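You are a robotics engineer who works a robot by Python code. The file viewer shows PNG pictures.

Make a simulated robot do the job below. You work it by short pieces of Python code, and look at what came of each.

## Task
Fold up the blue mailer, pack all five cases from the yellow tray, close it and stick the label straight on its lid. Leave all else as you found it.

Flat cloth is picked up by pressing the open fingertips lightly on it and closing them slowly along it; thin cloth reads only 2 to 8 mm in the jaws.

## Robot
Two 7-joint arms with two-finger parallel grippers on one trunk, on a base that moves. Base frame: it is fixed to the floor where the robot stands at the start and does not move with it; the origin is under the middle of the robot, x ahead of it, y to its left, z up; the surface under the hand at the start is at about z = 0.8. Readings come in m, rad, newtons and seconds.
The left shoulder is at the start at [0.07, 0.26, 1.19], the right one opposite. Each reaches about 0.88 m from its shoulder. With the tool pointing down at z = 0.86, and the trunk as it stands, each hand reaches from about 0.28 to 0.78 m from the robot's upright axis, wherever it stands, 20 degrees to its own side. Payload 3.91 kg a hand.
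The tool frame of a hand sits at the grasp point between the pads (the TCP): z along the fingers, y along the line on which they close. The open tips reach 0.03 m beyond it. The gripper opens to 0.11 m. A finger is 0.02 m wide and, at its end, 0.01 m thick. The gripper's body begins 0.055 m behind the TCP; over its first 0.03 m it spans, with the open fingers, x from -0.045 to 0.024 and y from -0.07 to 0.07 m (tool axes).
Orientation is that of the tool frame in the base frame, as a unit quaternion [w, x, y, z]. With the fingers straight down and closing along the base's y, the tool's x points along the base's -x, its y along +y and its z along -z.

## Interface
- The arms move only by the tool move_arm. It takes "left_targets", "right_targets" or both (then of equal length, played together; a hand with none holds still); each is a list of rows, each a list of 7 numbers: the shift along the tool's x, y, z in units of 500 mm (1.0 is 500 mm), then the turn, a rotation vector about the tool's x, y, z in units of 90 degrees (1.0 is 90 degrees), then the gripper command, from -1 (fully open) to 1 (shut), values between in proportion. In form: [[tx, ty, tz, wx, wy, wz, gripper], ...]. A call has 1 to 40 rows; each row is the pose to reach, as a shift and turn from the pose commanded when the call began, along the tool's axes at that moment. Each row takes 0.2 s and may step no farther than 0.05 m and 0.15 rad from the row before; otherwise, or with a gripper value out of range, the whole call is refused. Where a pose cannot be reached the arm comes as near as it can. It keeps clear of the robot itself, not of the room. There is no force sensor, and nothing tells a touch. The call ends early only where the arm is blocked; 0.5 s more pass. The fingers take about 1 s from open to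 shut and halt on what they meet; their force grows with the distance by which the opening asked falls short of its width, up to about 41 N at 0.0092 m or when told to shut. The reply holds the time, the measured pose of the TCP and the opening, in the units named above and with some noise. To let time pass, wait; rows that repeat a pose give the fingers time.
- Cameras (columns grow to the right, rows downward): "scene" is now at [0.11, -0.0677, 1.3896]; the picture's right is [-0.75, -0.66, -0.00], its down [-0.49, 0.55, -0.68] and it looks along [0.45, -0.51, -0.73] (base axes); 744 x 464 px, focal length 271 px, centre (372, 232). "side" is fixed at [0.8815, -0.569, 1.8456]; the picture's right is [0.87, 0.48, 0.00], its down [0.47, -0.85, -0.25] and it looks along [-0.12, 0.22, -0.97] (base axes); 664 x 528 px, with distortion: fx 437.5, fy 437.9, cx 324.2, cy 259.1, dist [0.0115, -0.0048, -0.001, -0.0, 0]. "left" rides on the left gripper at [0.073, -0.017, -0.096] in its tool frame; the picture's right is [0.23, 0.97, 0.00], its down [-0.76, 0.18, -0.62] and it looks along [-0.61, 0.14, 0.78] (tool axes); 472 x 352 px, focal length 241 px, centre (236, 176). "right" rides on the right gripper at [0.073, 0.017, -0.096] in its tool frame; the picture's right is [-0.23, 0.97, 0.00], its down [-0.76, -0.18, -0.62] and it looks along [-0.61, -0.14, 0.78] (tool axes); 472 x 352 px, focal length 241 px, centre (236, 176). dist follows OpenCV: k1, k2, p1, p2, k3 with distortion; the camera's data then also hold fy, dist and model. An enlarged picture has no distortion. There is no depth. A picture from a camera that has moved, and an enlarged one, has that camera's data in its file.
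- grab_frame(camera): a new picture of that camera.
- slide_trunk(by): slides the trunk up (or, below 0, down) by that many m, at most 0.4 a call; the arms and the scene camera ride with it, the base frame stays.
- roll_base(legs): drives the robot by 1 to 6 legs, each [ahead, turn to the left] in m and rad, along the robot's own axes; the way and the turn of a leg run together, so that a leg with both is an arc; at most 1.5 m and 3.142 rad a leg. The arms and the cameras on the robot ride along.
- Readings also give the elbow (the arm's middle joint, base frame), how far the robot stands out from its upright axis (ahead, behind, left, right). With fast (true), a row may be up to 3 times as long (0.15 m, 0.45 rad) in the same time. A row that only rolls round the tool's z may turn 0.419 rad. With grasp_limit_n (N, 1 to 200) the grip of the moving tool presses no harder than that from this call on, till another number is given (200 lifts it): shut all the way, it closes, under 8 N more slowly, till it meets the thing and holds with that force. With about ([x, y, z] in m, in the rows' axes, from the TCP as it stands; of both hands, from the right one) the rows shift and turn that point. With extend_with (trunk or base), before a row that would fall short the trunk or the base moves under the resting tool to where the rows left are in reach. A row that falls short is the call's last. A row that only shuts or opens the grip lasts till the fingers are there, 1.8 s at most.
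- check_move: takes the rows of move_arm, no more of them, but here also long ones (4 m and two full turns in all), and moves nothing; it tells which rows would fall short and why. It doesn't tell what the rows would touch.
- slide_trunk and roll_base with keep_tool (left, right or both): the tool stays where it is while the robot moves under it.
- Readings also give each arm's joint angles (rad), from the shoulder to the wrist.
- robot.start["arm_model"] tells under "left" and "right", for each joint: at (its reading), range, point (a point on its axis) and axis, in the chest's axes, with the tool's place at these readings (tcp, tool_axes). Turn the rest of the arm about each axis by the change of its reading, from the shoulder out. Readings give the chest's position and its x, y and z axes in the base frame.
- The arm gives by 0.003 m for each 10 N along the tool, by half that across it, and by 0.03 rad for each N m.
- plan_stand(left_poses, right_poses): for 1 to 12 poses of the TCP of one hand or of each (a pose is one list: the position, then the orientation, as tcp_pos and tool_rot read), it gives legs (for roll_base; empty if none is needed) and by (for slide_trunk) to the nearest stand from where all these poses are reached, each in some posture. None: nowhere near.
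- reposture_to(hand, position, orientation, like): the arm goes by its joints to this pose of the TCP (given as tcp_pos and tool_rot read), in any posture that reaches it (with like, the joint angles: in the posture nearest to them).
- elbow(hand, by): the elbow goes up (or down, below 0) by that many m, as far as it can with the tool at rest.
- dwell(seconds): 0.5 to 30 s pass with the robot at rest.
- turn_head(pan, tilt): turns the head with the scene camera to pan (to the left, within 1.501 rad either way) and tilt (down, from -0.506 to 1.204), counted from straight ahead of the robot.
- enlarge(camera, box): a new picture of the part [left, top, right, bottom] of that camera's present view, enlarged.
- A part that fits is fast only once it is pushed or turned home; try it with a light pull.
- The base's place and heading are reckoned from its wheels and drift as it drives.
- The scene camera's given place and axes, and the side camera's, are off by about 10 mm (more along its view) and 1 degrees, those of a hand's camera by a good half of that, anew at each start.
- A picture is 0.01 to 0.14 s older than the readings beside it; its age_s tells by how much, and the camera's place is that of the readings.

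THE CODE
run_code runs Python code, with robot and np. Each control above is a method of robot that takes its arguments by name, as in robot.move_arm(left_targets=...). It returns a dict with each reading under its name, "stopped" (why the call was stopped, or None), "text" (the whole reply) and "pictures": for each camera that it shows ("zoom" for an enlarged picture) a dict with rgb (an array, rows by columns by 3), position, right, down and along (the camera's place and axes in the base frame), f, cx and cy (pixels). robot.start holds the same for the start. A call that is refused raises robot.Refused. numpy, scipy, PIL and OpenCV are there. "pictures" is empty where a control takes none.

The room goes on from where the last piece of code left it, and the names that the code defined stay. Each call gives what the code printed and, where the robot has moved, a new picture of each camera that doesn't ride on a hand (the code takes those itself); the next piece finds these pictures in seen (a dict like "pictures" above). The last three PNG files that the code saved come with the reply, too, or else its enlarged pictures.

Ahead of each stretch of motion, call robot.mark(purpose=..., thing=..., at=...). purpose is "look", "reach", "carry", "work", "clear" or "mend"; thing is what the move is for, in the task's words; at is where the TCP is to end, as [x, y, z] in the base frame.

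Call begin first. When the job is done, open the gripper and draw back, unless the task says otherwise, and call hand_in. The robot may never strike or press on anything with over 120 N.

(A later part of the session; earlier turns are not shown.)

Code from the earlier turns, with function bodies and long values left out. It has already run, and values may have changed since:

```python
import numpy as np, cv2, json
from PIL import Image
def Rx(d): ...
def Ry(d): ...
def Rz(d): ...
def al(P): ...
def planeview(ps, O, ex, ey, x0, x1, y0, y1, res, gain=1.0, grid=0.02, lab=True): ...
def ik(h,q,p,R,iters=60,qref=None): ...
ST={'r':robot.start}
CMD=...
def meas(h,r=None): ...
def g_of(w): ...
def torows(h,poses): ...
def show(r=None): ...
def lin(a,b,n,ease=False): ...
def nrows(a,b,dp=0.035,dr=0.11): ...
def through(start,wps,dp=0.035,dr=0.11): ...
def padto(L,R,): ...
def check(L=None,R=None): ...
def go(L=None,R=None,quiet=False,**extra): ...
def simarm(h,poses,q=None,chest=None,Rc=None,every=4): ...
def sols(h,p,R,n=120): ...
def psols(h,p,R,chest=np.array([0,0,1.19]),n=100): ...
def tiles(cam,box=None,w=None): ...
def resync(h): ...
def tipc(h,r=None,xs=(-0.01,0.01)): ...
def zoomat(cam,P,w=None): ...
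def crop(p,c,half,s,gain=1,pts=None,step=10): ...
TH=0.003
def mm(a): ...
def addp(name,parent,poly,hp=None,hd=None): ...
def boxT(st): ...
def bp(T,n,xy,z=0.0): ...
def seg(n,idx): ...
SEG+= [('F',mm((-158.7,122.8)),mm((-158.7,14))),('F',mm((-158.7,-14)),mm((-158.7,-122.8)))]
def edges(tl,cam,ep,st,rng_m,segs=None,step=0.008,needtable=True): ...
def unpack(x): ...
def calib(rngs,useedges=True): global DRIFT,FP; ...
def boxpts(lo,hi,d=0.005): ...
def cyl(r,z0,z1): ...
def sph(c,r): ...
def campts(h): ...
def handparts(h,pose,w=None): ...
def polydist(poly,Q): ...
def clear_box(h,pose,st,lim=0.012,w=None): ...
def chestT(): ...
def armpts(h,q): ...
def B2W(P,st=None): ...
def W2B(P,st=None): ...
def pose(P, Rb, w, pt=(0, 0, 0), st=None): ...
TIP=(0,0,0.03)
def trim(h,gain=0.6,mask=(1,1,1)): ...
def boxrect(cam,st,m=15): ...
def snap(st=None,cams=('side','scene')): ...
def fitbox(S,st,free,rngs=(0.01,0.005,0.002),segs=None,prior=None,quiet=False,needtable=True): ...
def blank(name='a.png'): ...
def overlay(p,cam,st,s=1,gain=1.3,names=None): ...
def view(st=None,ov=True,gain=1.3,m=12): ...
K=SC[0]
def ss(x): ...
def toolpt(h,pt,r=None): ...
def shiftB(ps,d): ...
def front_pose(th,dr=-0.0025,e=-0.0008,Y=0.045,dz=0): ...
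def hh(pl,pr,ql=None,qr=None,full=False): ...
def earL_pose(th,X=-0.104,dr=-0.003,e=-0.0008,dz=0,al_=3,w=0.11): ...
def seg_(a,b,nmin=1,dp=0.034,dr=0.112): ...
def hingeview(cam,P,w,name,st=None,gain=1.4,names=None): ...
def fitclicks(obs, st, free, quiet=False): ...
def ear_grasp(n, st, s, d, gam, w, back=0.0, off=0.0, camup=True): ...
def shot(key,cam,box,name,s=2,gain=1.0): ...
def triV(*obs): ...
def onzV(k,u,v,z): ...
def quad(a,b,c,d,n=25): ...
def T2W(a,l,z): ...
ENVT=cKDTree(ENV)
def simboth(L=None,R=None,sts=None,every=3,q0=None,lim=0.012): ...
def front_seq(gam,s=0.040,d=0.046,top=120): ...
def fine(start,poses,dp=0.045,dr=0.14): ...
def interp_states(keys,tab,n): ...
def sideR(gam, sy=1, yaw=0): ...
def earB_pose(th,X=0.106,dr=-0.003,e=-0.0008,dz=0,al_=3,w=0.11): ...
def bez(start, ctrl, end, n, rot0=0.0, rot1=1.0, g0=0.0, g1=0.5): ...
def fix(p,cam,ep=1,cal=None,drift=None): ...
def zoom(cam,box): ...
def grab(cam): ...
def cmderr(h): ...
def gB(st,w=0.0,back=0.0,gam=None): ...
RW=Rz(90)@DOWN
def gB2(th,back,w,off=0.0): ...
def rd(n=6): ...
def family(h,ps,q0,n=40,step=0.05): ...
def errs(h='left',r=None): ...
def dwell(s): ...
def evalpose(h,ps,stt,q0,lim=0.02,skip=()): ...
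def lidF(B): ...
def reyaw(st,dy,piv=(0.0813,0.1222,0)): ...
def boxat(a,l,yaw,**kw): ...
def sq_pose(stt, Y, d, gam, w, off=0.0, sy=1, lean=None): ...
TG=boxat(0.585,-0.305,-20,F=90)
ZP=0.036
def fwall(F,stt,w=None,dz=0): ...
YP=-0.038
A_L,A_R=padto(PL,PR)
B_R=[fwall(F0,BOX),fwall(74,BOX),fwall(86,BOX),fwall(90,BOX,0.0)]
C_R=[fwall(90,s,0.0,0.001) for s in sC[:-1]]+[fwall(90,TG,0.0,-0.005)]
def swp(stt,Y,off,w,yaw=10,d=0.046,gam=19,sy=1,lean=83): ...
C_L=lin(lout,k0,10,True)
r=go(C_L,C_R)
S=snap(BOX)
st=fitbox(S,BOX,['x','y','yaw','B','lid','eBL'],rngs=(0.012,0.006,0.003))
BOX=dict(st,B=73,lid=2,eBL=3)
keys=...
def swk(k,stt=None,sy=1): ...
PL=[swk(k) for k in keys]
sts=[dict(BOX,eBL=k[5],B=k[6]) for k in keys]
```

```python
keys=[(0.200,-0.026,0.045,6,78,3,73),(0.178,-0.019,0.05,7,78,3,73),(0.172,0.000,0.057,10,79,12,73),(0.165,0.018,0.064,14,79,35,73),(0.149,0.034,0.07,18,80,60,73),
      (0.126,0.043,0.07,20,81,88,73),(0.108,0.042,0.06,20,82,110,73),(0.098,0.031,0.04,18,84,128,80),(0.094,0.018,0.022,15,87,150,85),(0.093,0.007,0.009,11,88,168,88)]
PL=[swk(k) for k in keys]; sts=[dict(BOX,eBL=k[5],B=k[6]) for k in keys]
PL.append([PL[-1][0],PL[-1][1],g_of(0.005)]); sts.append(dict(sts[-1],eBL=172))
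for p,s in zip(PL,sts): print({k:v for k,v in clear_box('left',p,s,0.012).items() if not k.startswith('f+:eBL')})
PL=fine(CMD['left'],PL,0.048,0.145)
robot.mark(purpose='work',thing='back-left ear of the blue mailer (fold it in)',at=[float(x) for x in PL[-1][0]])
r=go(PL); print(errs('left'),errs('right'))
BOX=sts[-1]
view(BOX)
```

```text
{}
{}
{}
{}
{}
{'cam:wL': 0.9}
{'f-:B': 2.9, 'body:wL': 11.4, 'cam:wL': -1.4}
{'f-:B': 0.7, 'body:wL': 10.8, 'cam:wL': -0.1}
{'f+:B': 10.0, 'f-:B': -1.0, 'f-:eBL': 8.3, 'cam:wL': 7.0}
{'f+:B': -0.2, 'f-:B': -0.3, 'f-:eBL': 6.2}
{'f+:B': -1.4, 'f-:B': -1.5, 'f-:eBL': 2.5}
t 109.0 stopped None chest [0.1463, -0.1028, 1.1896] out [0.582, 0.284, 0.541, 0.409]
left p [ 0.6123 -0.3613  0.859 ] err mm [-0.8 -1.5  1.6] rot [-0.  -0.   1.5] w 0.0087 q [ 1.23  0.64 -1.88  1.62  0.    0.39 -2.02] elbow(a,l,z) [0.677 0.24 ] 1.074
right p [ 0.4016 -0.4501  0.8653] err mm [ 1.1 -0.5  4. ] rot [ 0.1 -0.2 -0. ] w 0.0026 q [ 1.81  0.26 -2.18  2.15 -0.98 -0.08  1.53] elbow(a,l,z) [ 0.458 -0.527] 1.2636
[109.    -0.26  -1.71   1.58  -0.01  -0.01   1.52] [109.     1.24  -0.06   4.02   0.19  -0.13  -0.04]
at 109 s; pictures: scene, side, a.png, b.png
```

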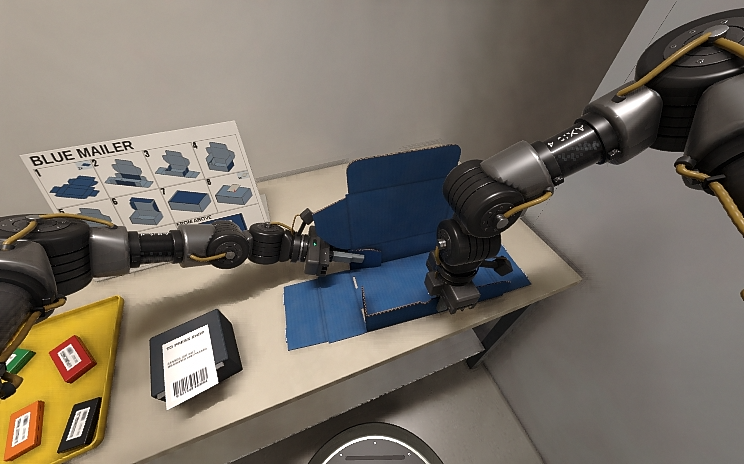

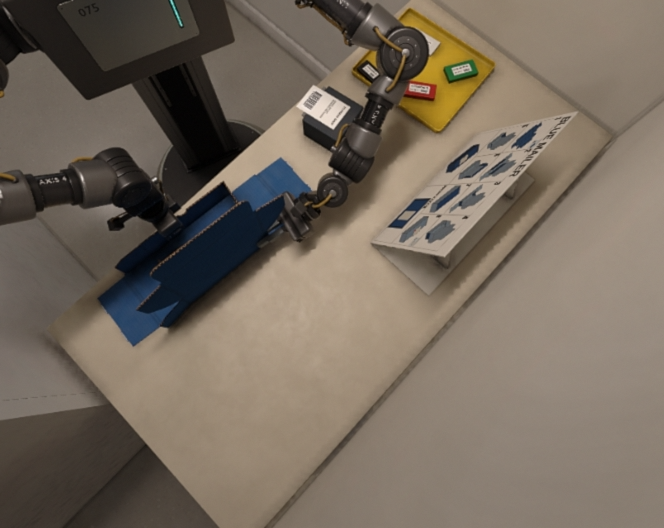

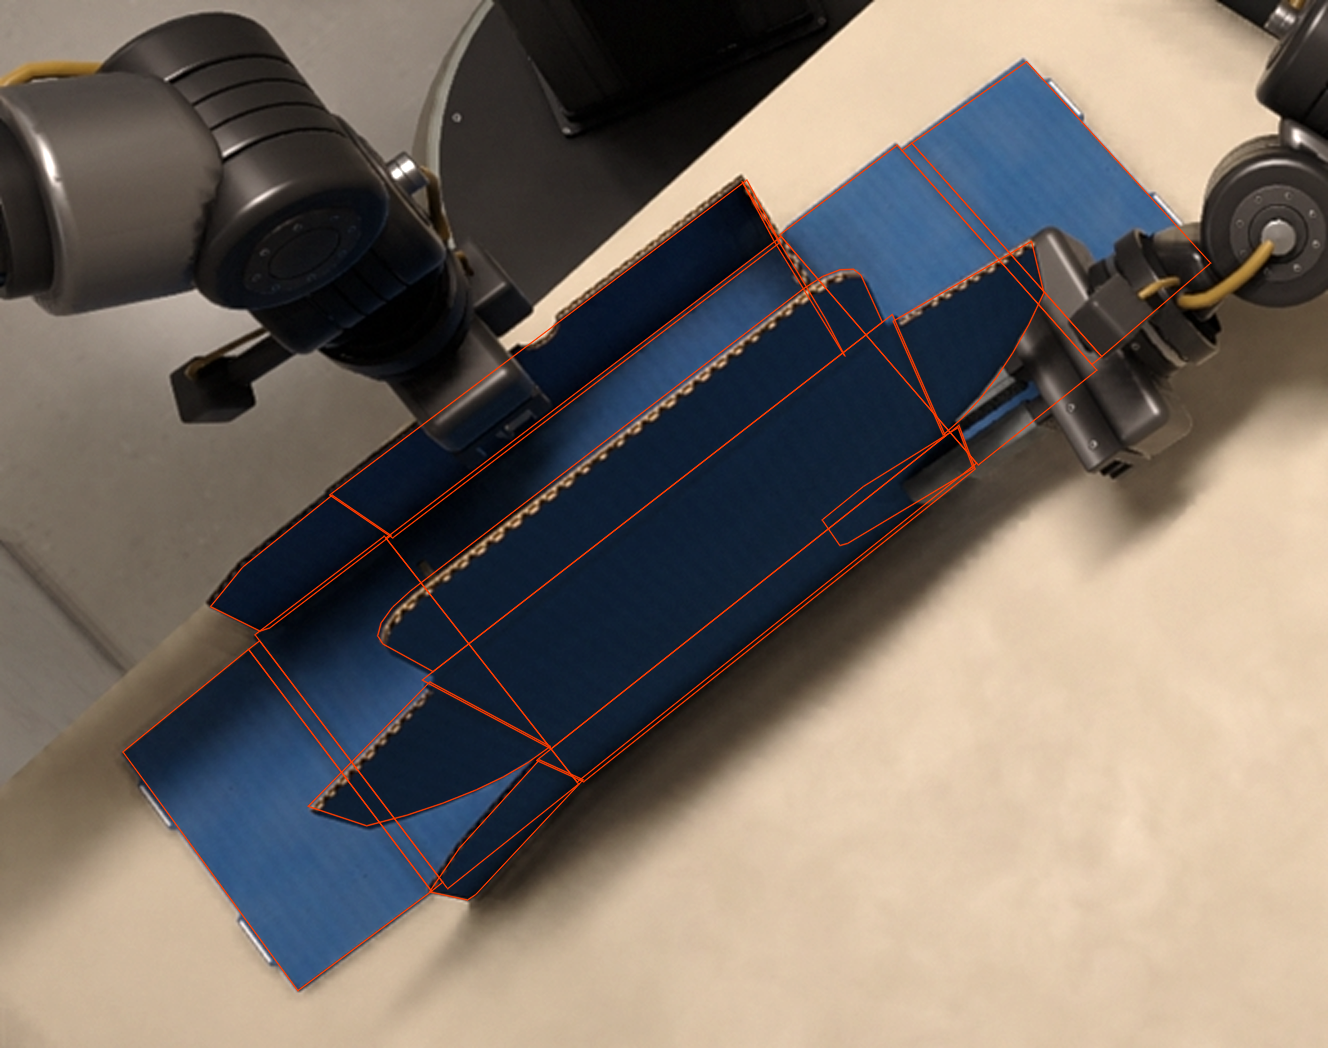

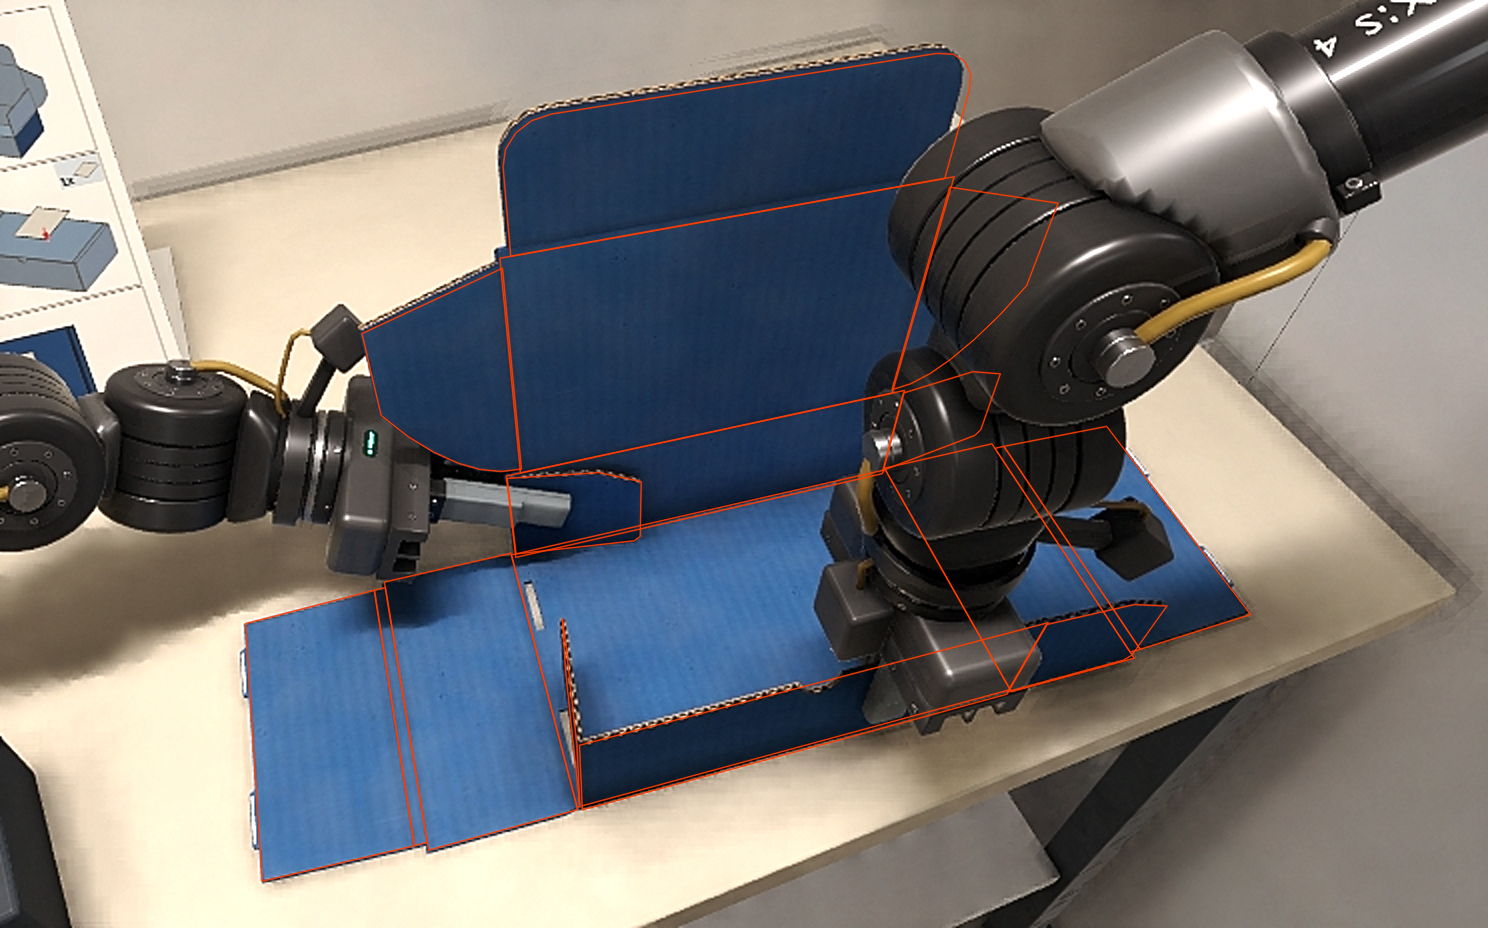

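```python
BX=dict(BOX)   # flat reference pose
def rolled(stt,rho,Yp=-0.2,dz=0.0):
    piv=B2W((0,Yp,0),stt); Rw=Rz(stt['yaw'])@Rx(rho)@Rz(-stt['yaw']); o=piv+Rw@(np.array([stt['x'],stt['y'],stt['z']])-piv)
    return dict(stt,x=o[0],y=o[1],z=o[2]+dz,roll=rho),(lambda ps:[piv+Rw@(ps[0]-piv)+[0,0,dz],Rw@ps[1],ps[2]])
def two_tip(Pn,Xf,zf,gam,yaw,stt=None):
    # side hand: near finger's pad tip at Pn; far pad tip at about (Xf, ., zf)
    R0=sideR(gam,1,-yaw); z=R0[:,2]
    d=np.array([Pn[0]-Xf,0,Pn[2]-zf]); d[1]=-(d@z)/z[1]; w=np.linalg.norm(d); y=d/w
    return pose(Pn,np.c_[np.cross(y,z),y,z],w,(0,w/2,0.03),stt or BX),np.array(Pn)-d,w
TIPB=np.array([[x,y,z] for x in(-.01,.01) for y in(0,.01) for z in(0.03,0.005)])
def on_flap(stt,r,Xn,Xf,zf,gam,yaw,gap=0.0):
    T=boxT(stt); P=W2B(bp(T,'iL',(0,0.2099+r))[0],BX); P[0]=Xn; n=-Rz(BX['yaw']).T@T['iL'][0][:,2]; Pn=P+0.012*n
    for it in range(4):
        ps,Pf,w=two_tip(Pn,Xf,zf if zf>0 else Pn[2]+zf,gam,yaw)
        pts=W2B((TIPB+[0,w/2,0])@ps[1].T+ps[0],BX); Pn=Pn+n*(TH/2+gap-((pts-P)@n).min())
    return ps,Pn,Pf,w
fl=[(12,0,0,0.012,0.014),(9,8,4,0.014,0.0),(5,22,10,0.016,0),(2,38,17,0.018,0),(0,54,25,0.02,0),(0,68,34,0.02,0),(0,80,44,0.02,0),(0,89,54,0.02,0),(0,91,68,0.019,0),(0,91,84,0.018,0),(0,91,100,0.016,0)]
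Xf_=[0.112,0.112,0.112,0.112,0.112,0.112,0.110,0.098,0.085,0.0845,0.0845]
zf_=[-0.012,-0.016,-0.022,-0.028,-0.032,-0.035,-0.037,-0.037,-0.036,-0.035,-0.034]
Bs=[75]*7+[78,88,88,88]
FL=[];FS=[]
for (rho,o,si,r_,gap),xf,zf,b in zip(fl,Xf_,zf_,Bs):
    s_,_=rolled(dict(BX,B=b,eBL=94,oL=o,sL=si*0.55,iL=si*0.45),rho)
    ps,Pn,Pf,w=on_flap(s_,r_,0.035,xf,zf,14,12,gap); FL.append(ps); FS.append(s_)
    print(rho,o,si,'near',np.round(Pn,3),'far',np.round(Pf,3),'w %.3f'%w,{k:v for k,v in clear_box('left',ps,s_,0.012).items()})
simboth(FL,None,None,every=2)
```

```text
12 0 0 near [0.035 0.219 0.062] far [0.112 0.205 0.05 ] w 0.079 {'f+:iL': 12.0}
9 8 4 near [0.035 0.22  0.071] far [0.112 0.208 0.055] w 0.080 {'f+:iL': 0.0}
5 22 10 near [0.035 0.219 0.069] far [0.112 0.209 0.047] w 0.081 {'f+:iL': -0.0}
2 38 17 near [0.035 0.208 0.078] far [0.112 0.198 0.05 ] w 0.082 {'f+:iL': 0.0}
0 54 25 near [0.035 0.184 0.089] far [0.112 0.176 0.057] w 0.084 {'f+:iL': 0.0}
0 68 34 near [0.035 0.154 0.101] far [0.112 0.146 0.066] w 0.085 {'f+:sL': 11.4, 'f+:iL': 0.0}
0 80 44 near [0.035 0.129 0.104] far [0.11  0.123 0.067] w 0.084 {'f+:sL': 11.0, 'f+:iL': -0.0, 'f-:B': 8.1, 'f-:lid': 11.9, 'f-:eBL': 9.4, 'f-:wL': 11.2}
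0 89 54 near [0.035 0.111 0.103] far [0.098 0.107 0.066] w 0.073 {'f+:sL': 10.4, 'f+:iL': 0.0, 'f-:B': -1.5, 'f-:lid': 5.1, 'f-:eBL': 1.7, 'f-:wL': 6.7}
0 91 68 near [0.035 0.105 0.099] far [0.085 0.103 0.063] w 0.062 {'f+:sL': 8.4, 'f+:iL': -0.0, 'f-:B': -1.4, 'f-:lid': 9.4, 'f-:eBL': -0.7, 'f-:wL': 11.6, 'f-:oL': 0.3, 'body:wL': 6.6}
0 91 84 near [0.035 0.102 0.095] far [0.084 0.1   0.06 ] w 0.061 {'f+:oL': 11.3, 'f+:sL': 5.3, 'f+:iL': -0.0, 'f-:B': -1.5, 'f-:lid': 10.9, 'f-:eBL': -1.4, 'f-:oL': 0.5, 'body:wL': 6.3}
0 91 100 near [0.035 0.101 0.09 ] far [0.084 0.099 0.056] w 0.060 {'f+:eBL': 9.6, 'f+:oL': 6.9, 'f+:sL': 1.5, 'f+:iL': 0.0, 'f-:B': -1.5, 'f-:eBL': -0.3, 'f-:oL': 1.0, 'body:wL': 7.8}
0  hh 0.232  l q[ 1.2  0.9 -1.9  1.7  0.   0.6 -2. ] ENV 0.054
2  hh 0.231  l q[ 1.2  0.9 -1.9  1.7  0.   0.6 -1.9] ENV 0.053
4  hh 0.197  l q[ 1.2  0.9 -1.8  1.7 -0.   0.6 -1.7]
6  hh 0.151  l q[ 1.2  0.8 -1.8  1.7 -0.   0.5 -1.6]
8  hh 0.129  l q[ 1.2  0.7 -1.8  1.7 -0.   0.4 -1.5] ENV 0.058
10  hh 0.126  l q[ 1.2  0.7 -1.8  1.7 -0.   0.4 -1.5] ENV 0.052
at 109 s; pictures: none, as the robot has not moved
```

```python
ek=[(0.106,0.018,0.022,12,87,135,87),(0.124,0.036,0.05,12,84,98,80)]
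EL=[swk(k,BX) for k in ek]; ES=[dict(BX,eBL=k[5],B=k[6]) for k in ek]
outp,_,_=two_tip((0.04,0.305,0.058),0.112,0.052,14,8)
tail=bez(EL[-1],[EL[-1][0]-EL[-1][1][:,2]*0.06],outp,7,0,1,0,0.7)
s_flat=dict(BX,B=78,eBL=95)
EL+=tail; ES+=[s_flat]*len(tail)
hold=[CMD['right'][0].copy(),CMD['right'][1].copy(),1.0]
grip0=fwall(90,TG,0.0,0.0)     # pose in which the pinch was made (no press)
ER=[hold]*(len(EL)-1)
for i,rho in enumerate((0.3,2.5,6,9.5,11.5,12)):
    s_,tf=rolled(s_flat,rho,dz=0.001); ER.append(tf(grip0))
    if i: ES.append(s_)
EL,ER=padto(EL,ER)
print(len(EL),len(fine(CMD['left'],EL,0.05,0.149)),len(ES))
simboth(EL,ER,ES,every=1,lim=0.015)
check(EL,ER)
```

```text
14 14 14
0  hh 0.155  l q[ 1.2  0.7 -1.9  1.6 -0.   0.5 -2. ] {'f+:B': 12.6, 'f+:eBL': -1.3, 'f-:B': 1.3, 'f-:eBL': 6.6, 'cam:wL': 9.5} r q[ 1.8  0.3 -2.2  2.1 -1.  -0.1  1.5] {'f+:F': -1.4, 'f-:F': -1.4}
1  hh 0.161  l q[ 1.2  0.7 -1.9  1.6 -0.   0.5 -2. ] {'f+:eBL': 2.5, 'f-:B': 6.8, 'f-:eBL': 9.9, 'cam:wL': 8.1} r q[ 1.8  0.3 -2.2  2.1 -1.  -0.1  1.5] {'f+:F': -1.4, 'f-:F': -1.4}
2  hh 0.176  l q[ 1.2  0.7 -1.9  1.6 -0.   0.5 -2. ] {'f-:B': 10.8, 'f-:eBL': 12.0} r q[ 1.8  0.3 -2.2  2.1 -1.  -0.1  1.5] {'f+:F': -1.4, 'f-:F': -1.4}
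3  hh 0.196  l q[ 1.2  0.8 -1.9  1.7  0.   0.6 -2. ] {} r q[ 1.8  0.3 -2.2  2.1 -1.  -0.1  1.5] {'f+:F': -1.4, 'f-:F': -1.4}
4  hh 0.220  l q[ 1.2  0.9 -1.9  1.7  0.   0.6 -2. ] {} r q[ 1.8  0.3 -2.2  2.1 -1.  -0.1  1.5] {'f+:F': -1.4, 'f-:F': -1.4}
5  hh 0.248  l q[ 1.2  0.9 -1.9  1.7  0.   0.6 -2.1] ENV 0.047 {} r q[ 1.8  0.3 -2.2  2.1 -1.  -0.1  1.5] {'f+:F': -1.4, 'f-:F': -1.4}
6  hh 0.274  l q[ 1.2  1.  -1.9  1.7  0.   0.7 -2.1] ENV 0.031 {} r q[ 1.8  0.3 -2.2  2.1 -1.  -0.1  1.5] {'f+:F': -1.4, 'f-:F': -1.4}
7  hh 0.298  l q[ 1.2  1.1 -1.9  1.7  0.1  0.7 -2.1] ENV 0.023 {} r q[ 1.8  0.3 -2.2  2.1 -1.  -0.1  1.5] {'f+:F': -1.4, 'f-:F': -1.4}
8  hh 0.316  l q[ 1.2  1.1 -1.9  1.7  0.1  0.8 -2.1] ENV 0.017 {} r q[ 1.8  0.3 -2.2  2.2 -1.  -0.1  1.5] {'f+:F': -1.4, 'f-:F': -1.4}
9  hh 0.322  l q[ 1.2  1.1 -1.9  1.7  0.1  0.8 -2.1] ENV 0.017 {} r q[ 1.8  0.3 -2.2  2.2 -1.  -0.1  1.5] {'f+:F': -1.4, 'f-:F': -1.4}
10  hh 0.332  l q[ 1.2  1.1 -1.9  1.7  0.1  0.8 -2.1] ENV 0.017 {} r q[ 1.8  0.4 -2.2  2.2 -0.9 -0.   1.4] {'f+:F': -1.4, 'f-:F': -1.4}
11  hh 0.343  l q[ 1.2  1.1 -1.9  1.7  0.1  0.8 -2.1] ENV 0.017 {} r q[ 1.8  0.4 -2.1  2.2 -0.9 -0.   1.4] WALL -0.660 {'f+:F': -1.4, 'f-:F': -1.4}
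12  hh 0.350  l q[ 1.2  1.1 -1.9  1.7  0.1  0.8 -2.1] ENV 0.017 {} r q[ 1.9  0.5 -2.1  2.2 -0.9  0.   1.4] WALL -0.671 {'f+:F': -1.4, 'f-:F': -1.4}
13  hh 0.352  l q[ 1.2  1.1 -1.9  1.7  0.1  0.8 -2.1] ENV 0.017 {} r q[ 1.9  0.5 -2.1  2.2 -0.9  0.   1.4] WALL -0.673 {'f+:F': -1.4, 'f-:F': -1.4}
every row is in reach
at 109 s; pictures: scene, side
```

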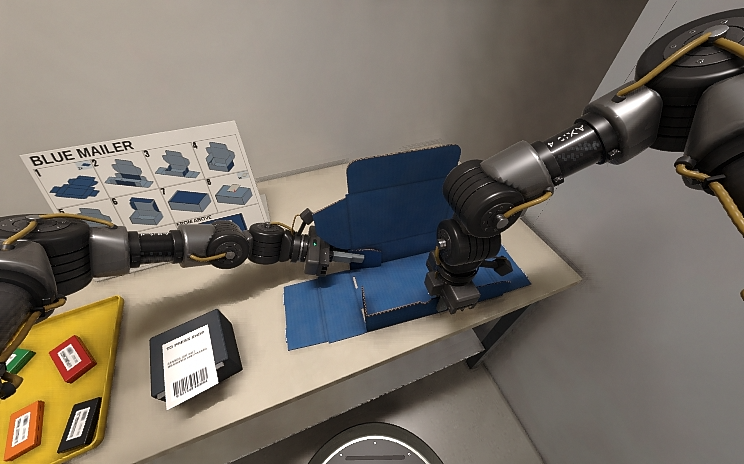

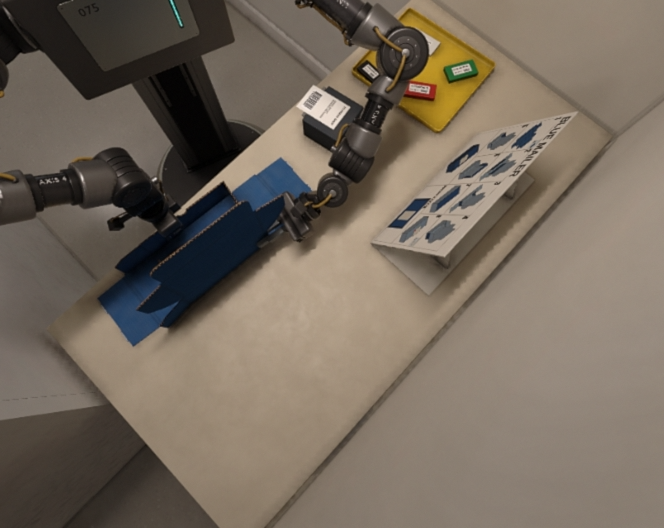

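```python
def envinfo(h,ps,q0=None):
    c,Rc=chestT(); q,e=ik(h,np.array(ST['r'][h+'_joint angles']) if q0 is None else q0,Rc.T@(ps[0]-c),Rc.T@ps[1],200)
    parts=handparts(h,ps); parts['arm']=armpts(h,q)[0]; out=[]
    for k,v in parts.items():
        d,i=ENVT.query(v); j=d.argmin(); P=ENVT.data[i[j]]
        out.append((round(float(d[j]),3),k,[float(x) for x in np.round(al(P),3)],round(float(P[2]),3)))
    return sorted(out)[:3]
for yaw,gam,X,z in((8,14,0.04,0.058),(12,14,0.04,0.058),(8,18,0.04,0.058),(10,18,0.045,0.06),(12,20,0.04,0.06)):
    p_,_,_=two_tip((X,0.305,z),0.112,z-0.006,gam,yaw); print(yaw,gam,X,z,envinfo('left',p_))
```

```text
8 14 0.04 0.058 [(0.017, 'body', [0.64, 0.092], 0.859), (0.023, 'f+', [0.64, 0.092], 0.869), (0.062, 'arm', [0.623, 0.208], 0.874)]
12 14 0.04 0.058 [(0.024, 'body', [0.64, 0.092], 0.856), (0.029, 'f+', [0.64, 0.092], 0.869), (0.071, 'arm', [0.623, 0.208], 0.874)]
8 18 0.04 0.058 [(0.017, 'body', [0.64, 0.092], 0.866), (0.023, 'f+', [0.64, 0.092], 0.875), (0.075, 'arm', [0.623, 0.208], 0.874)]
10 18 0.045 0.06 [(0.023, 'body', [0.64, 0.092], 0.866), (0.031, 'f+', [0.64, 0.092], 0.875), (0.081, 'arm', [0.623, 0.208], 0.874)]
12 20 0.04 0.06 [(0.024, 'body', [0.64, 0.092], 0.869), (0.029, 'f+', [0.64, 0.092], 0.875), (0.09, 'arm', [0.623, 0.208], 0.874)]
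at 109 s; pictures: none, as the robot has not moved
```

```python
EL=[swk(k,BX) for k in ek]
outp,_,_=two_tip((0.043,0.304,0.057),0.114,0.051,15,12)
EL+=bez(EL[-1],[EL[-1][0]-EL[-1][1][:,2]*0.06],outp,7,0,1,0,0.7)
robot.mark(purpose='reach',thing='left side flap of the blue mailer',at=[float(x) for x in outp[0]])
r=go(EL,None,quiet=True); assert not r['stopped']
robot.mark(purpose='work',thing='blue mailer (tip it so the left flap lifts off the table)',at=[float(x) for x in ER[-1][0]])
r=go(None,ER[-5:]); print(errs('left'),errs('right'))
BOX=dict(ES[-1])
S=snap(BOX)
st=fitbox(S,BOX,['x','y','z','yaw','roll','pitch','B'],rngs=(0.012,0.006,0.003),segs=[s for s in SEG if s[0] not in('iR','oR','eBL')],needtable=False)
view(st)
```

```text
t 113.1 stopped None chest [0.1482, -0.1036, 1.1886] out [0.529, 0.284, 0.652, 0.491]
left p [ 0.6805 -0.1676  0.8624] err mm [-2.9 -1.1  0.4] rot [0.1 0.3 0.3] w 0.0729 q [ 1.23  1.05 -1.96  1.66  0.02  0.8  -2.12] elbow(a,l,z) [0.616 0.384] 1.1038
right p [ 0.3946 -0.4678  0.8989] err mm [ 0.2 -2.  -0.5] rot [-0.7  0.2  0.3] w 0.0026 q [ 1.86  0.49 -2.13  2.19 -0.89  0.01  1.35] elbow(a,l,z) [ 0.405 -0.591] 1.2701
[113.1   -2.32  -2.03   0.35  -0.02   0.26   0.31] [113.1    0.87  -1.84  -0.52  -0.7   -0.01   0.29]
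n {'F': 25, 'tuck': 30, 'eFL': 23, 'iL': 52, 'eBR': 10, 'eFR': 22, 'wR': 16, 'wL': 19} med mm 0.53 {'x': 0.4867, 'y': -0.4469, 'z': 0.8423, 'yaw': -19.7149, 'roll': 10.9454, 'pitch': 1.0499, 'B': 76.5427}
at 113 s; pictures: scene, side, a.png, b.png
```

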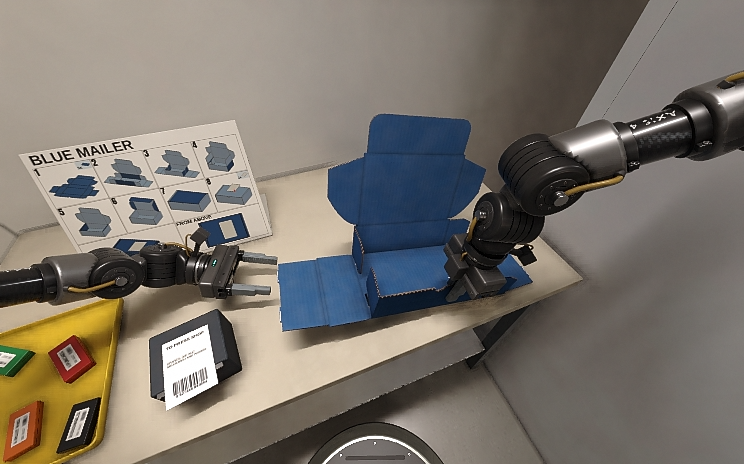

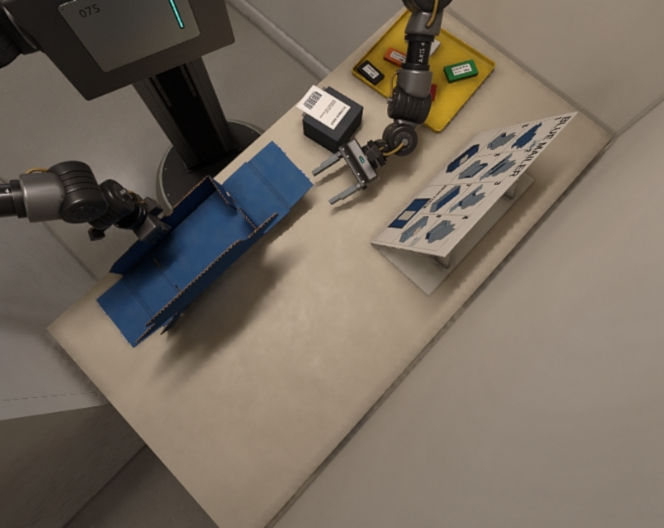

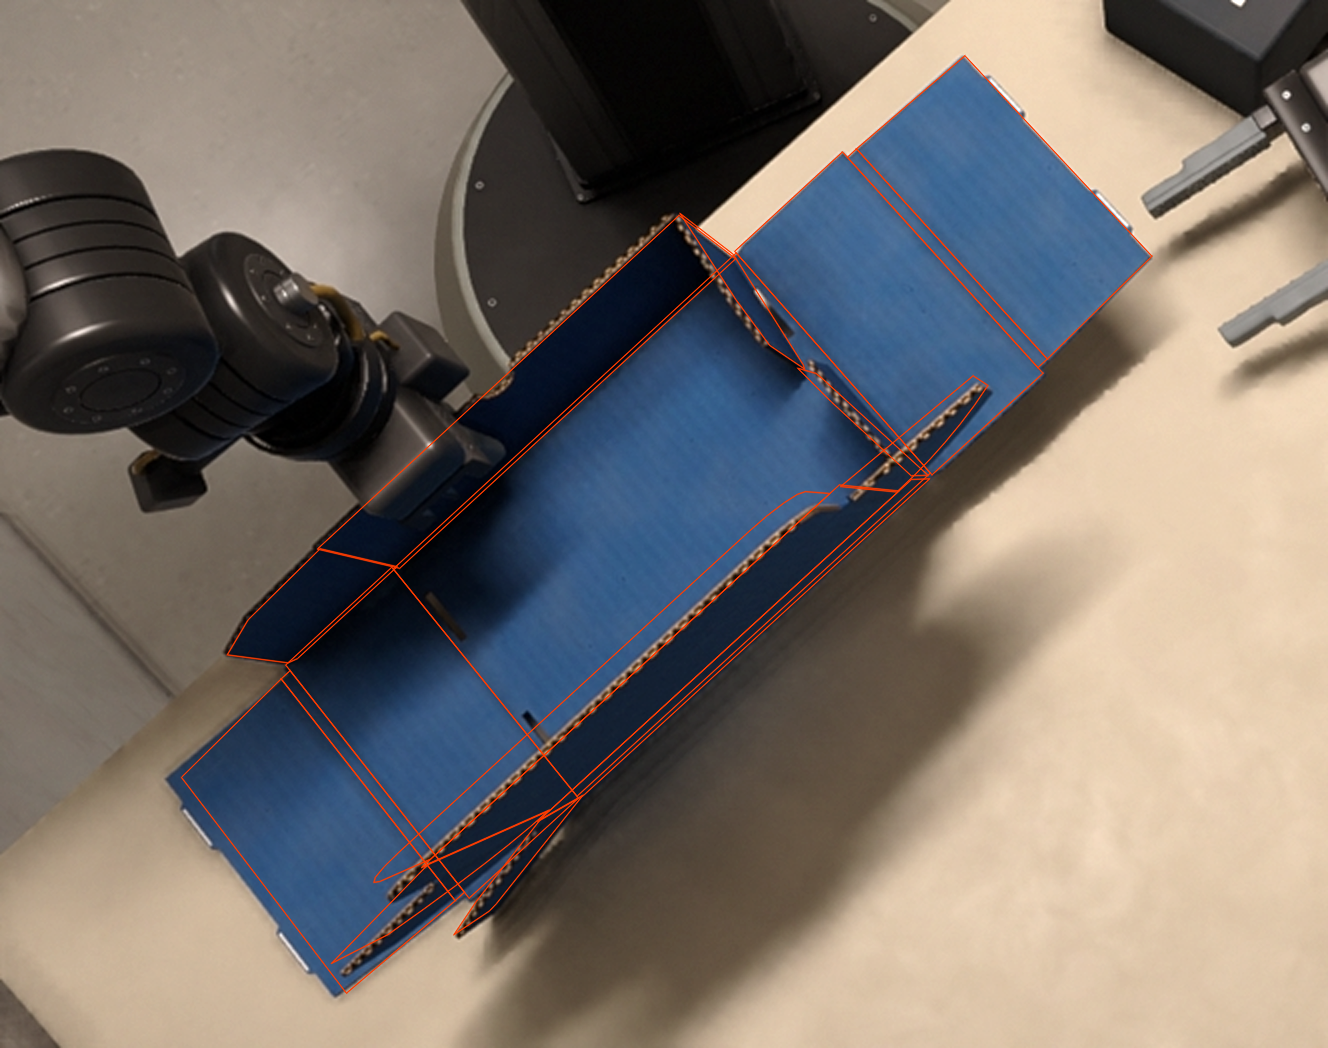

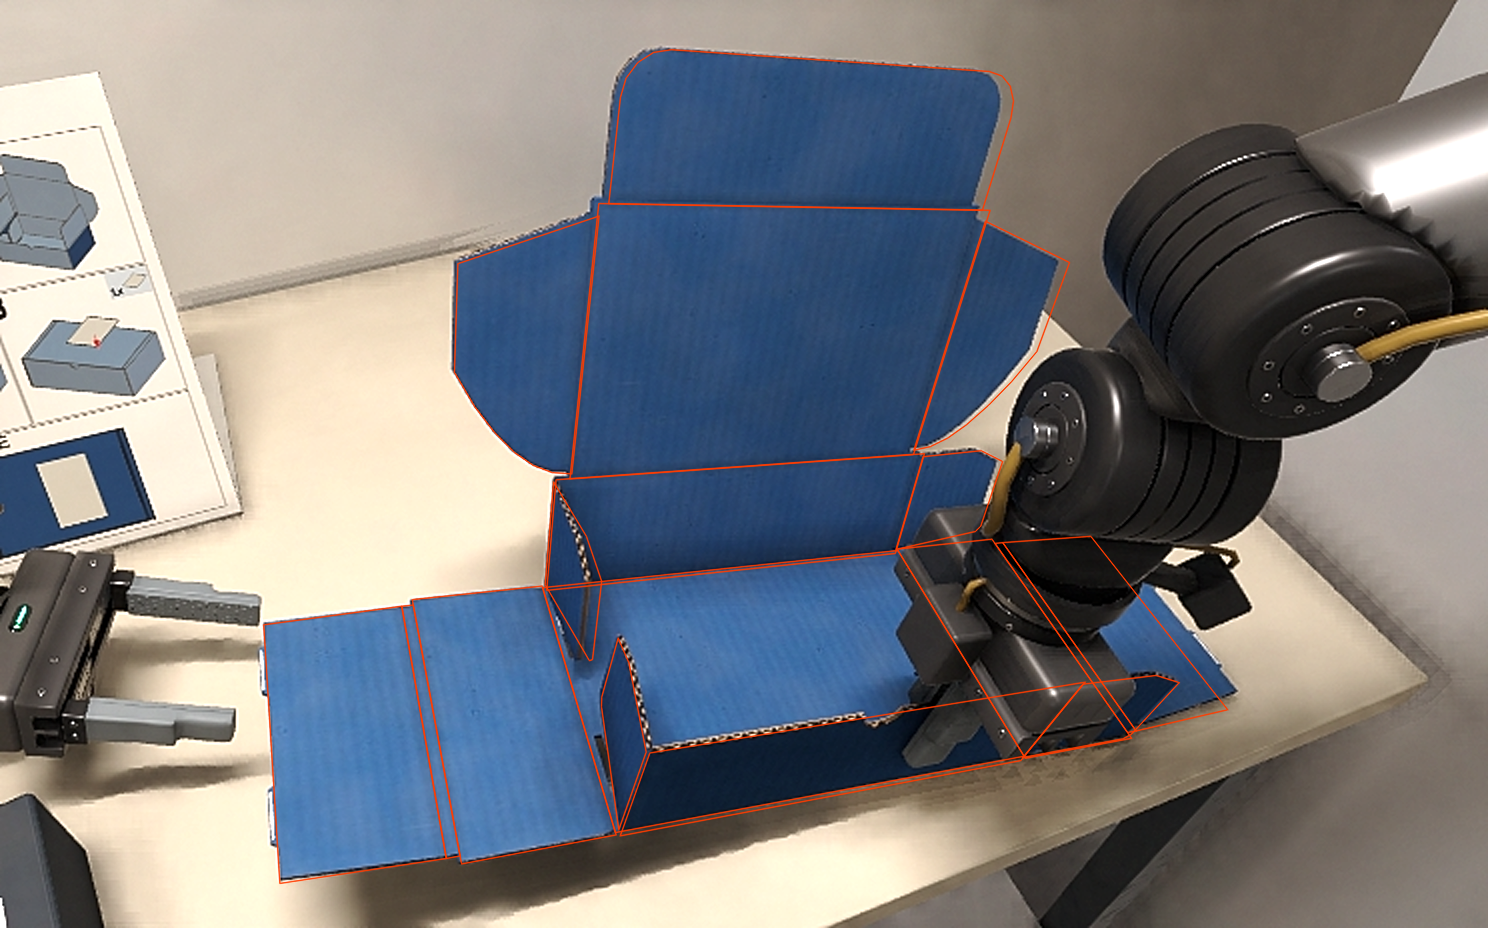

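```python
fl=[(11,0,0,0.016,0.012),(9,7,3,0.014,0.0),(5,22,10,0.016,0),(2,38,17,0.018,0),(0,54,25,0.02,0),(0,67,33,0.02,0),(0,78,42,0.02,0),(0,86,50,0.02,0),(0,90,58,0.019,0),(0,91.5,70,0.018,0),(0,91.5,84,0.016,0),(0,91.5,99,0.014,0)]
Xf_=[0.114,0.114,0.114,0.114,0.114,0.115,0.115,0.108,0.095,0.0905,0.090,0.0895]
zf_=[-0.010,-0.016,-0.022,-0.028,-0.032,-0.035,-0.037,-0.037,-0.036,-0.035,-0.033,-0.031]
Bs=[73]*8+[83,88,88,88]
FL=[];FS=[];FR=[]
def fpinch(F,stt,dz=0.0):
    # right hand's pinch on the front wall, wall at angle F
    Rb=Ry(F-90); P=np.array([-0.0813*K,YP,TH/2])+Rb@np.array([0,0,ZP-TH/2])
    return pose(P+[0,0,dz],Rb@RW,0.0,TIP,stt)
for i,((rho,o,si,r_,gap),xf,zf,b) in enumerate(zip(fl,Xf_,zf_,Bs)):
    s_,tf=rolled(dict(BX,B=b,eBL=93,oL=o,sL=si*0.55,iL=si*0.45,F=88.5),rho)
    ps,Pn,Pf,w=on_flap(s_,r_,0.037,xf,zf,14,12,gap); FL.append(ps); FS.append(s_)
    FR.append(tf(fpinch(max(88.5,90-0.5*i),TG,0.001 if rho>0 else (-0.002 if i==4 else -0.005))))
    print(rho,o,si,'near',np.round(Pn,3),'far',np.round(Pf,3),'w %.3f'%w,{k:v for k,v in clear_box('left',ps,s_,0.01).items()})
IN=lin(CMD['left'],FL[0],3,True)[:-1]
PL=IN+FL; PR=[CMD['right']]*len(IN)+FR; sts=[st]*len(IN)+FS
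print(len(PL),len(fine(CMD['left'],PL,0.05,0.149)))
simboth(PL,PR,sts,every=3)
check(PL,PR)
```

```text
11 0 0 near [0.037 0.223 0.058] far [0.114 0.209 0.048] w 0.079 {'f+:iL': 9.7}
9 7 3 near [0.037 0.22  0.068] far [0.114 0.208 0.052] w 0.080 {'f+:iL': 0.0}
5 22 10 near [0.037 0.219 0.069] far [0.114 0.209 0.047] w 0.081 {'f+:iL': -0.0}
2 38 17 near [0.037 0.208 0.078] far [0.114 0.198 0.05 ] w 0.082 {'f+:iL': 0.0}
0 54 25 near [0.037 0.184 0.089] far [0.114 0.176 0.057] w 0.084 {'f+:iL': 0.0}
0 67 33 near [0.037 0.156 0.1  ] far [0.115 0.148 0.065] w 0.086 {'f+:iL': -0.0}
0 78 42 near [0.037 0.133 0.103] far [0.115 0.126 0.066] w 0.087 {'f+:iL': -0.0}
0 86 50 near [0.037 0.118 0.104] far [0.108 0.112 0.067] w 0.080 {'f+:iL': 0.0, 'f-:B': 3.4, 'f-:lid': 6.1, 'f-:eBL': 5.5, 'f-:wL': 7.2, 'cam:wL': 9.7}
0 90 58 near [0.037 0.109 0.101] far [0.095 0.106 0.065] w 0.068 {'f+:sL': 9.4, 'f+:iL': -0.0, 'f-:B': 0.3, 'f-:lid': 9.2, 'f-:eBL': 3.9}
0 91.5 70 near [0.037 0.105 0.098] far [0.09  0.102 0.063] w 0.064 {'f+:sL': 7.5, 'f+:iL': 0.0, 'f-:B': 0.6, 'f-:eBL': 5.1, 'f-:oL': 6.2, 'body:wL': 5.6}
0 91.5 84 near [0.037 0.103 0.095] far [0.09  0.1   0.062] w 0.062 {'f+:sL': 4.6, 'f+:iL': -0.0, 'f-:B': 0.3, 'f-:eBL': 5.2, 'f-:oL': 6.3, 'body:wL': 5.7}
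0 91.5 99 near [0.037 0.102 0.091] far [0.09  0.099 0.06 ] w 0.061 {'f+:eBL': 10.0, 'f+:oL': 7.0, 'f+:sL': 1.8, 'f+:iL': -0.0, 'f-:B': 0.1, 'f-:eBL': 5.4, 'f-:oL': 6.2, 'body:wL': 6.6}
14 14
0  hh 0.330  l q[ 1.2  1.  -1.9  1.7  0.   0.8 -2.1] ENV 0.030 {} r q[ 1.9  0.5 -2.1  2.2 -0.9  0.   1.4] WALL -0.675 {'f+:F': -1.5, 'f-:F': -1.5}
3  hh 0.261  l q[ 1.2  0.9 -1.9  1.7  0.   0.6 -2. ] ENV 0.054 {'f+:iL': 0.0} r q[ 1.8  0.4 -2.1  2.2 -0.9 -0.   1.4] WALL -0.660 {'f+:F': -1.2, 'f-:F': -1.2}
6  hh 0.200  l q[ 1.2  0.9 -1.8  1.7 -0.   0.6 -1.7] {'f+:iL': 0.0} r q[ 1.8  0.3 -2.2  2.2 -1.  -0.1  1.6] {'f+:F': -1.3, 'f-:F': -1.3}
9  hh 0.143  l q[ 1.2  0.7 -1.8  1.7 -0.   0.5 -1.6] {'f+:sL': 10.7, 'f+:iL': 0.0, 'f-:B': 3.4, 'f-:lid': 6.1, 'f-:eBL': 5.5, 'f-:wL': 7.2, 'cam:wL': 9.7} r q[ 1.8  0.3 -2.2  2.2 -1.  -0.1  1.6] {'f+:F': -1.2, 'f-:F': -1.2}
12  hh 0.130  l q[ 1.2  0.7 -1.8  1.7 -0.   0.4 -1.5] ENV 0.058 {'f+:oL': 10.6, 'f+:sL': 4.6, 'f+:iL': -0.0, 'f-:B': 0.3, 'f-:eBL': 5.2, 'f-:oL': 6.3, 'body:wL': 5.7} r q[ 1.8  0.3 -2.2  2.2 -1.  -0.1  1.6] {'f+:F': -1.2, 'f-:F': -1.2}
13  hh 0.130  l q[ 1.2  0.7 -1.8  1.7 -0.   0.4 -1.5] ENV 0.056 {'f+:eBL': 10.0, 'f+:oL': 7.0, 'f+:sL': 1.8, 'f+:iL': -0.0, 'f-:B': 0.1, 'f-:eBL': 5.4, 'f-:oL': 6.2, 'body:wL': 6.6} r q[ 1.8  0.3 -2.2  2.2 -1.  -0.1  1.6] {'f+:F': -1.2, 'f-:F': -1.2}
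every row is in reach
at 113 s; pictures: scene, side
```

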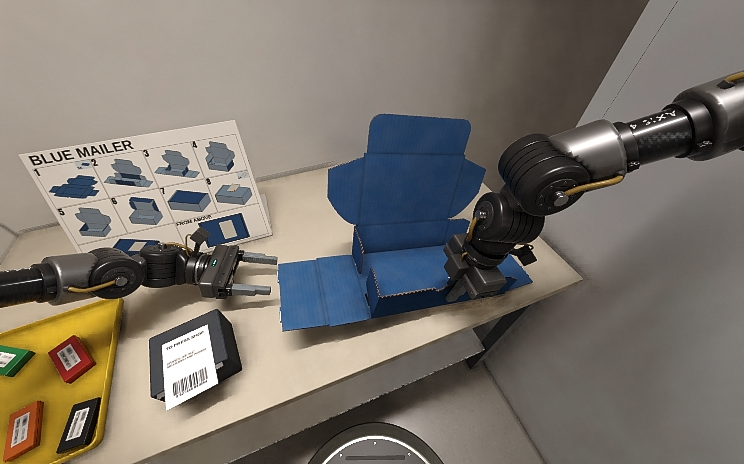

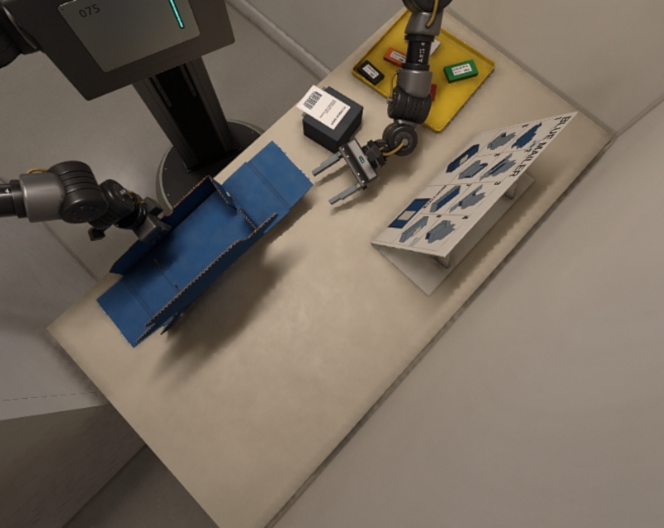

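```python
robot.mark(purpose='work',thing='left side wall of the blue mailer (raise it and roll it over)',at=[float(x) for x in PL[-3][0]])
r=go(PL[:-2],PR[:-2]); print(errs('left'),errs('right'))
BOX=dict(sts[-3])
hingeview('scene',B2W((0,0.11,0.06)),130,'a.png')
hingeview('side',B2W((0,0.09,0.06)),120,'b.png')
g=grab('right'); Image.fromarray(overlay(g,'right',BOX,3,1.4,['oL','sL','iL','eFL','eBL','B'])).save('c.png')
```

```text
t 116.0 stopped None chest [0.148, -0.1002, 1.1898] out [0.588, 0.284, 0.563, 0.411]
left p [ 0.6068 -0.341   0.8894] err mm [4.9 1.9 1.2] rot [-0.3  0.   0.5] w 0.0643 q [ 1.18  0.72 -1.77  1.7  -0.04  0.44 -1.5 ] elbow(a,l,z) [0.666 0.271] 1.0687
right p [ 0.398  -0.4515  0.8646] err mm [-0.9 -2.5  3.3] rot [-0.3 -0.6 -0.4] w 0.0026 q [ 1.82  0.26 -2.19  2.18 -0.98 -0.13  1.55] elbow(a,l,z) [ 0.458 -0.526] 1.2643
[116.     3.92   3.51   1.16  -0.29  -0.09   0.51] [116.     0.05  -2.62   3.34  -0.1   -0.66  -0.36]
at 116 s; pictures: scene, side, a.png, b.png, c.png
```

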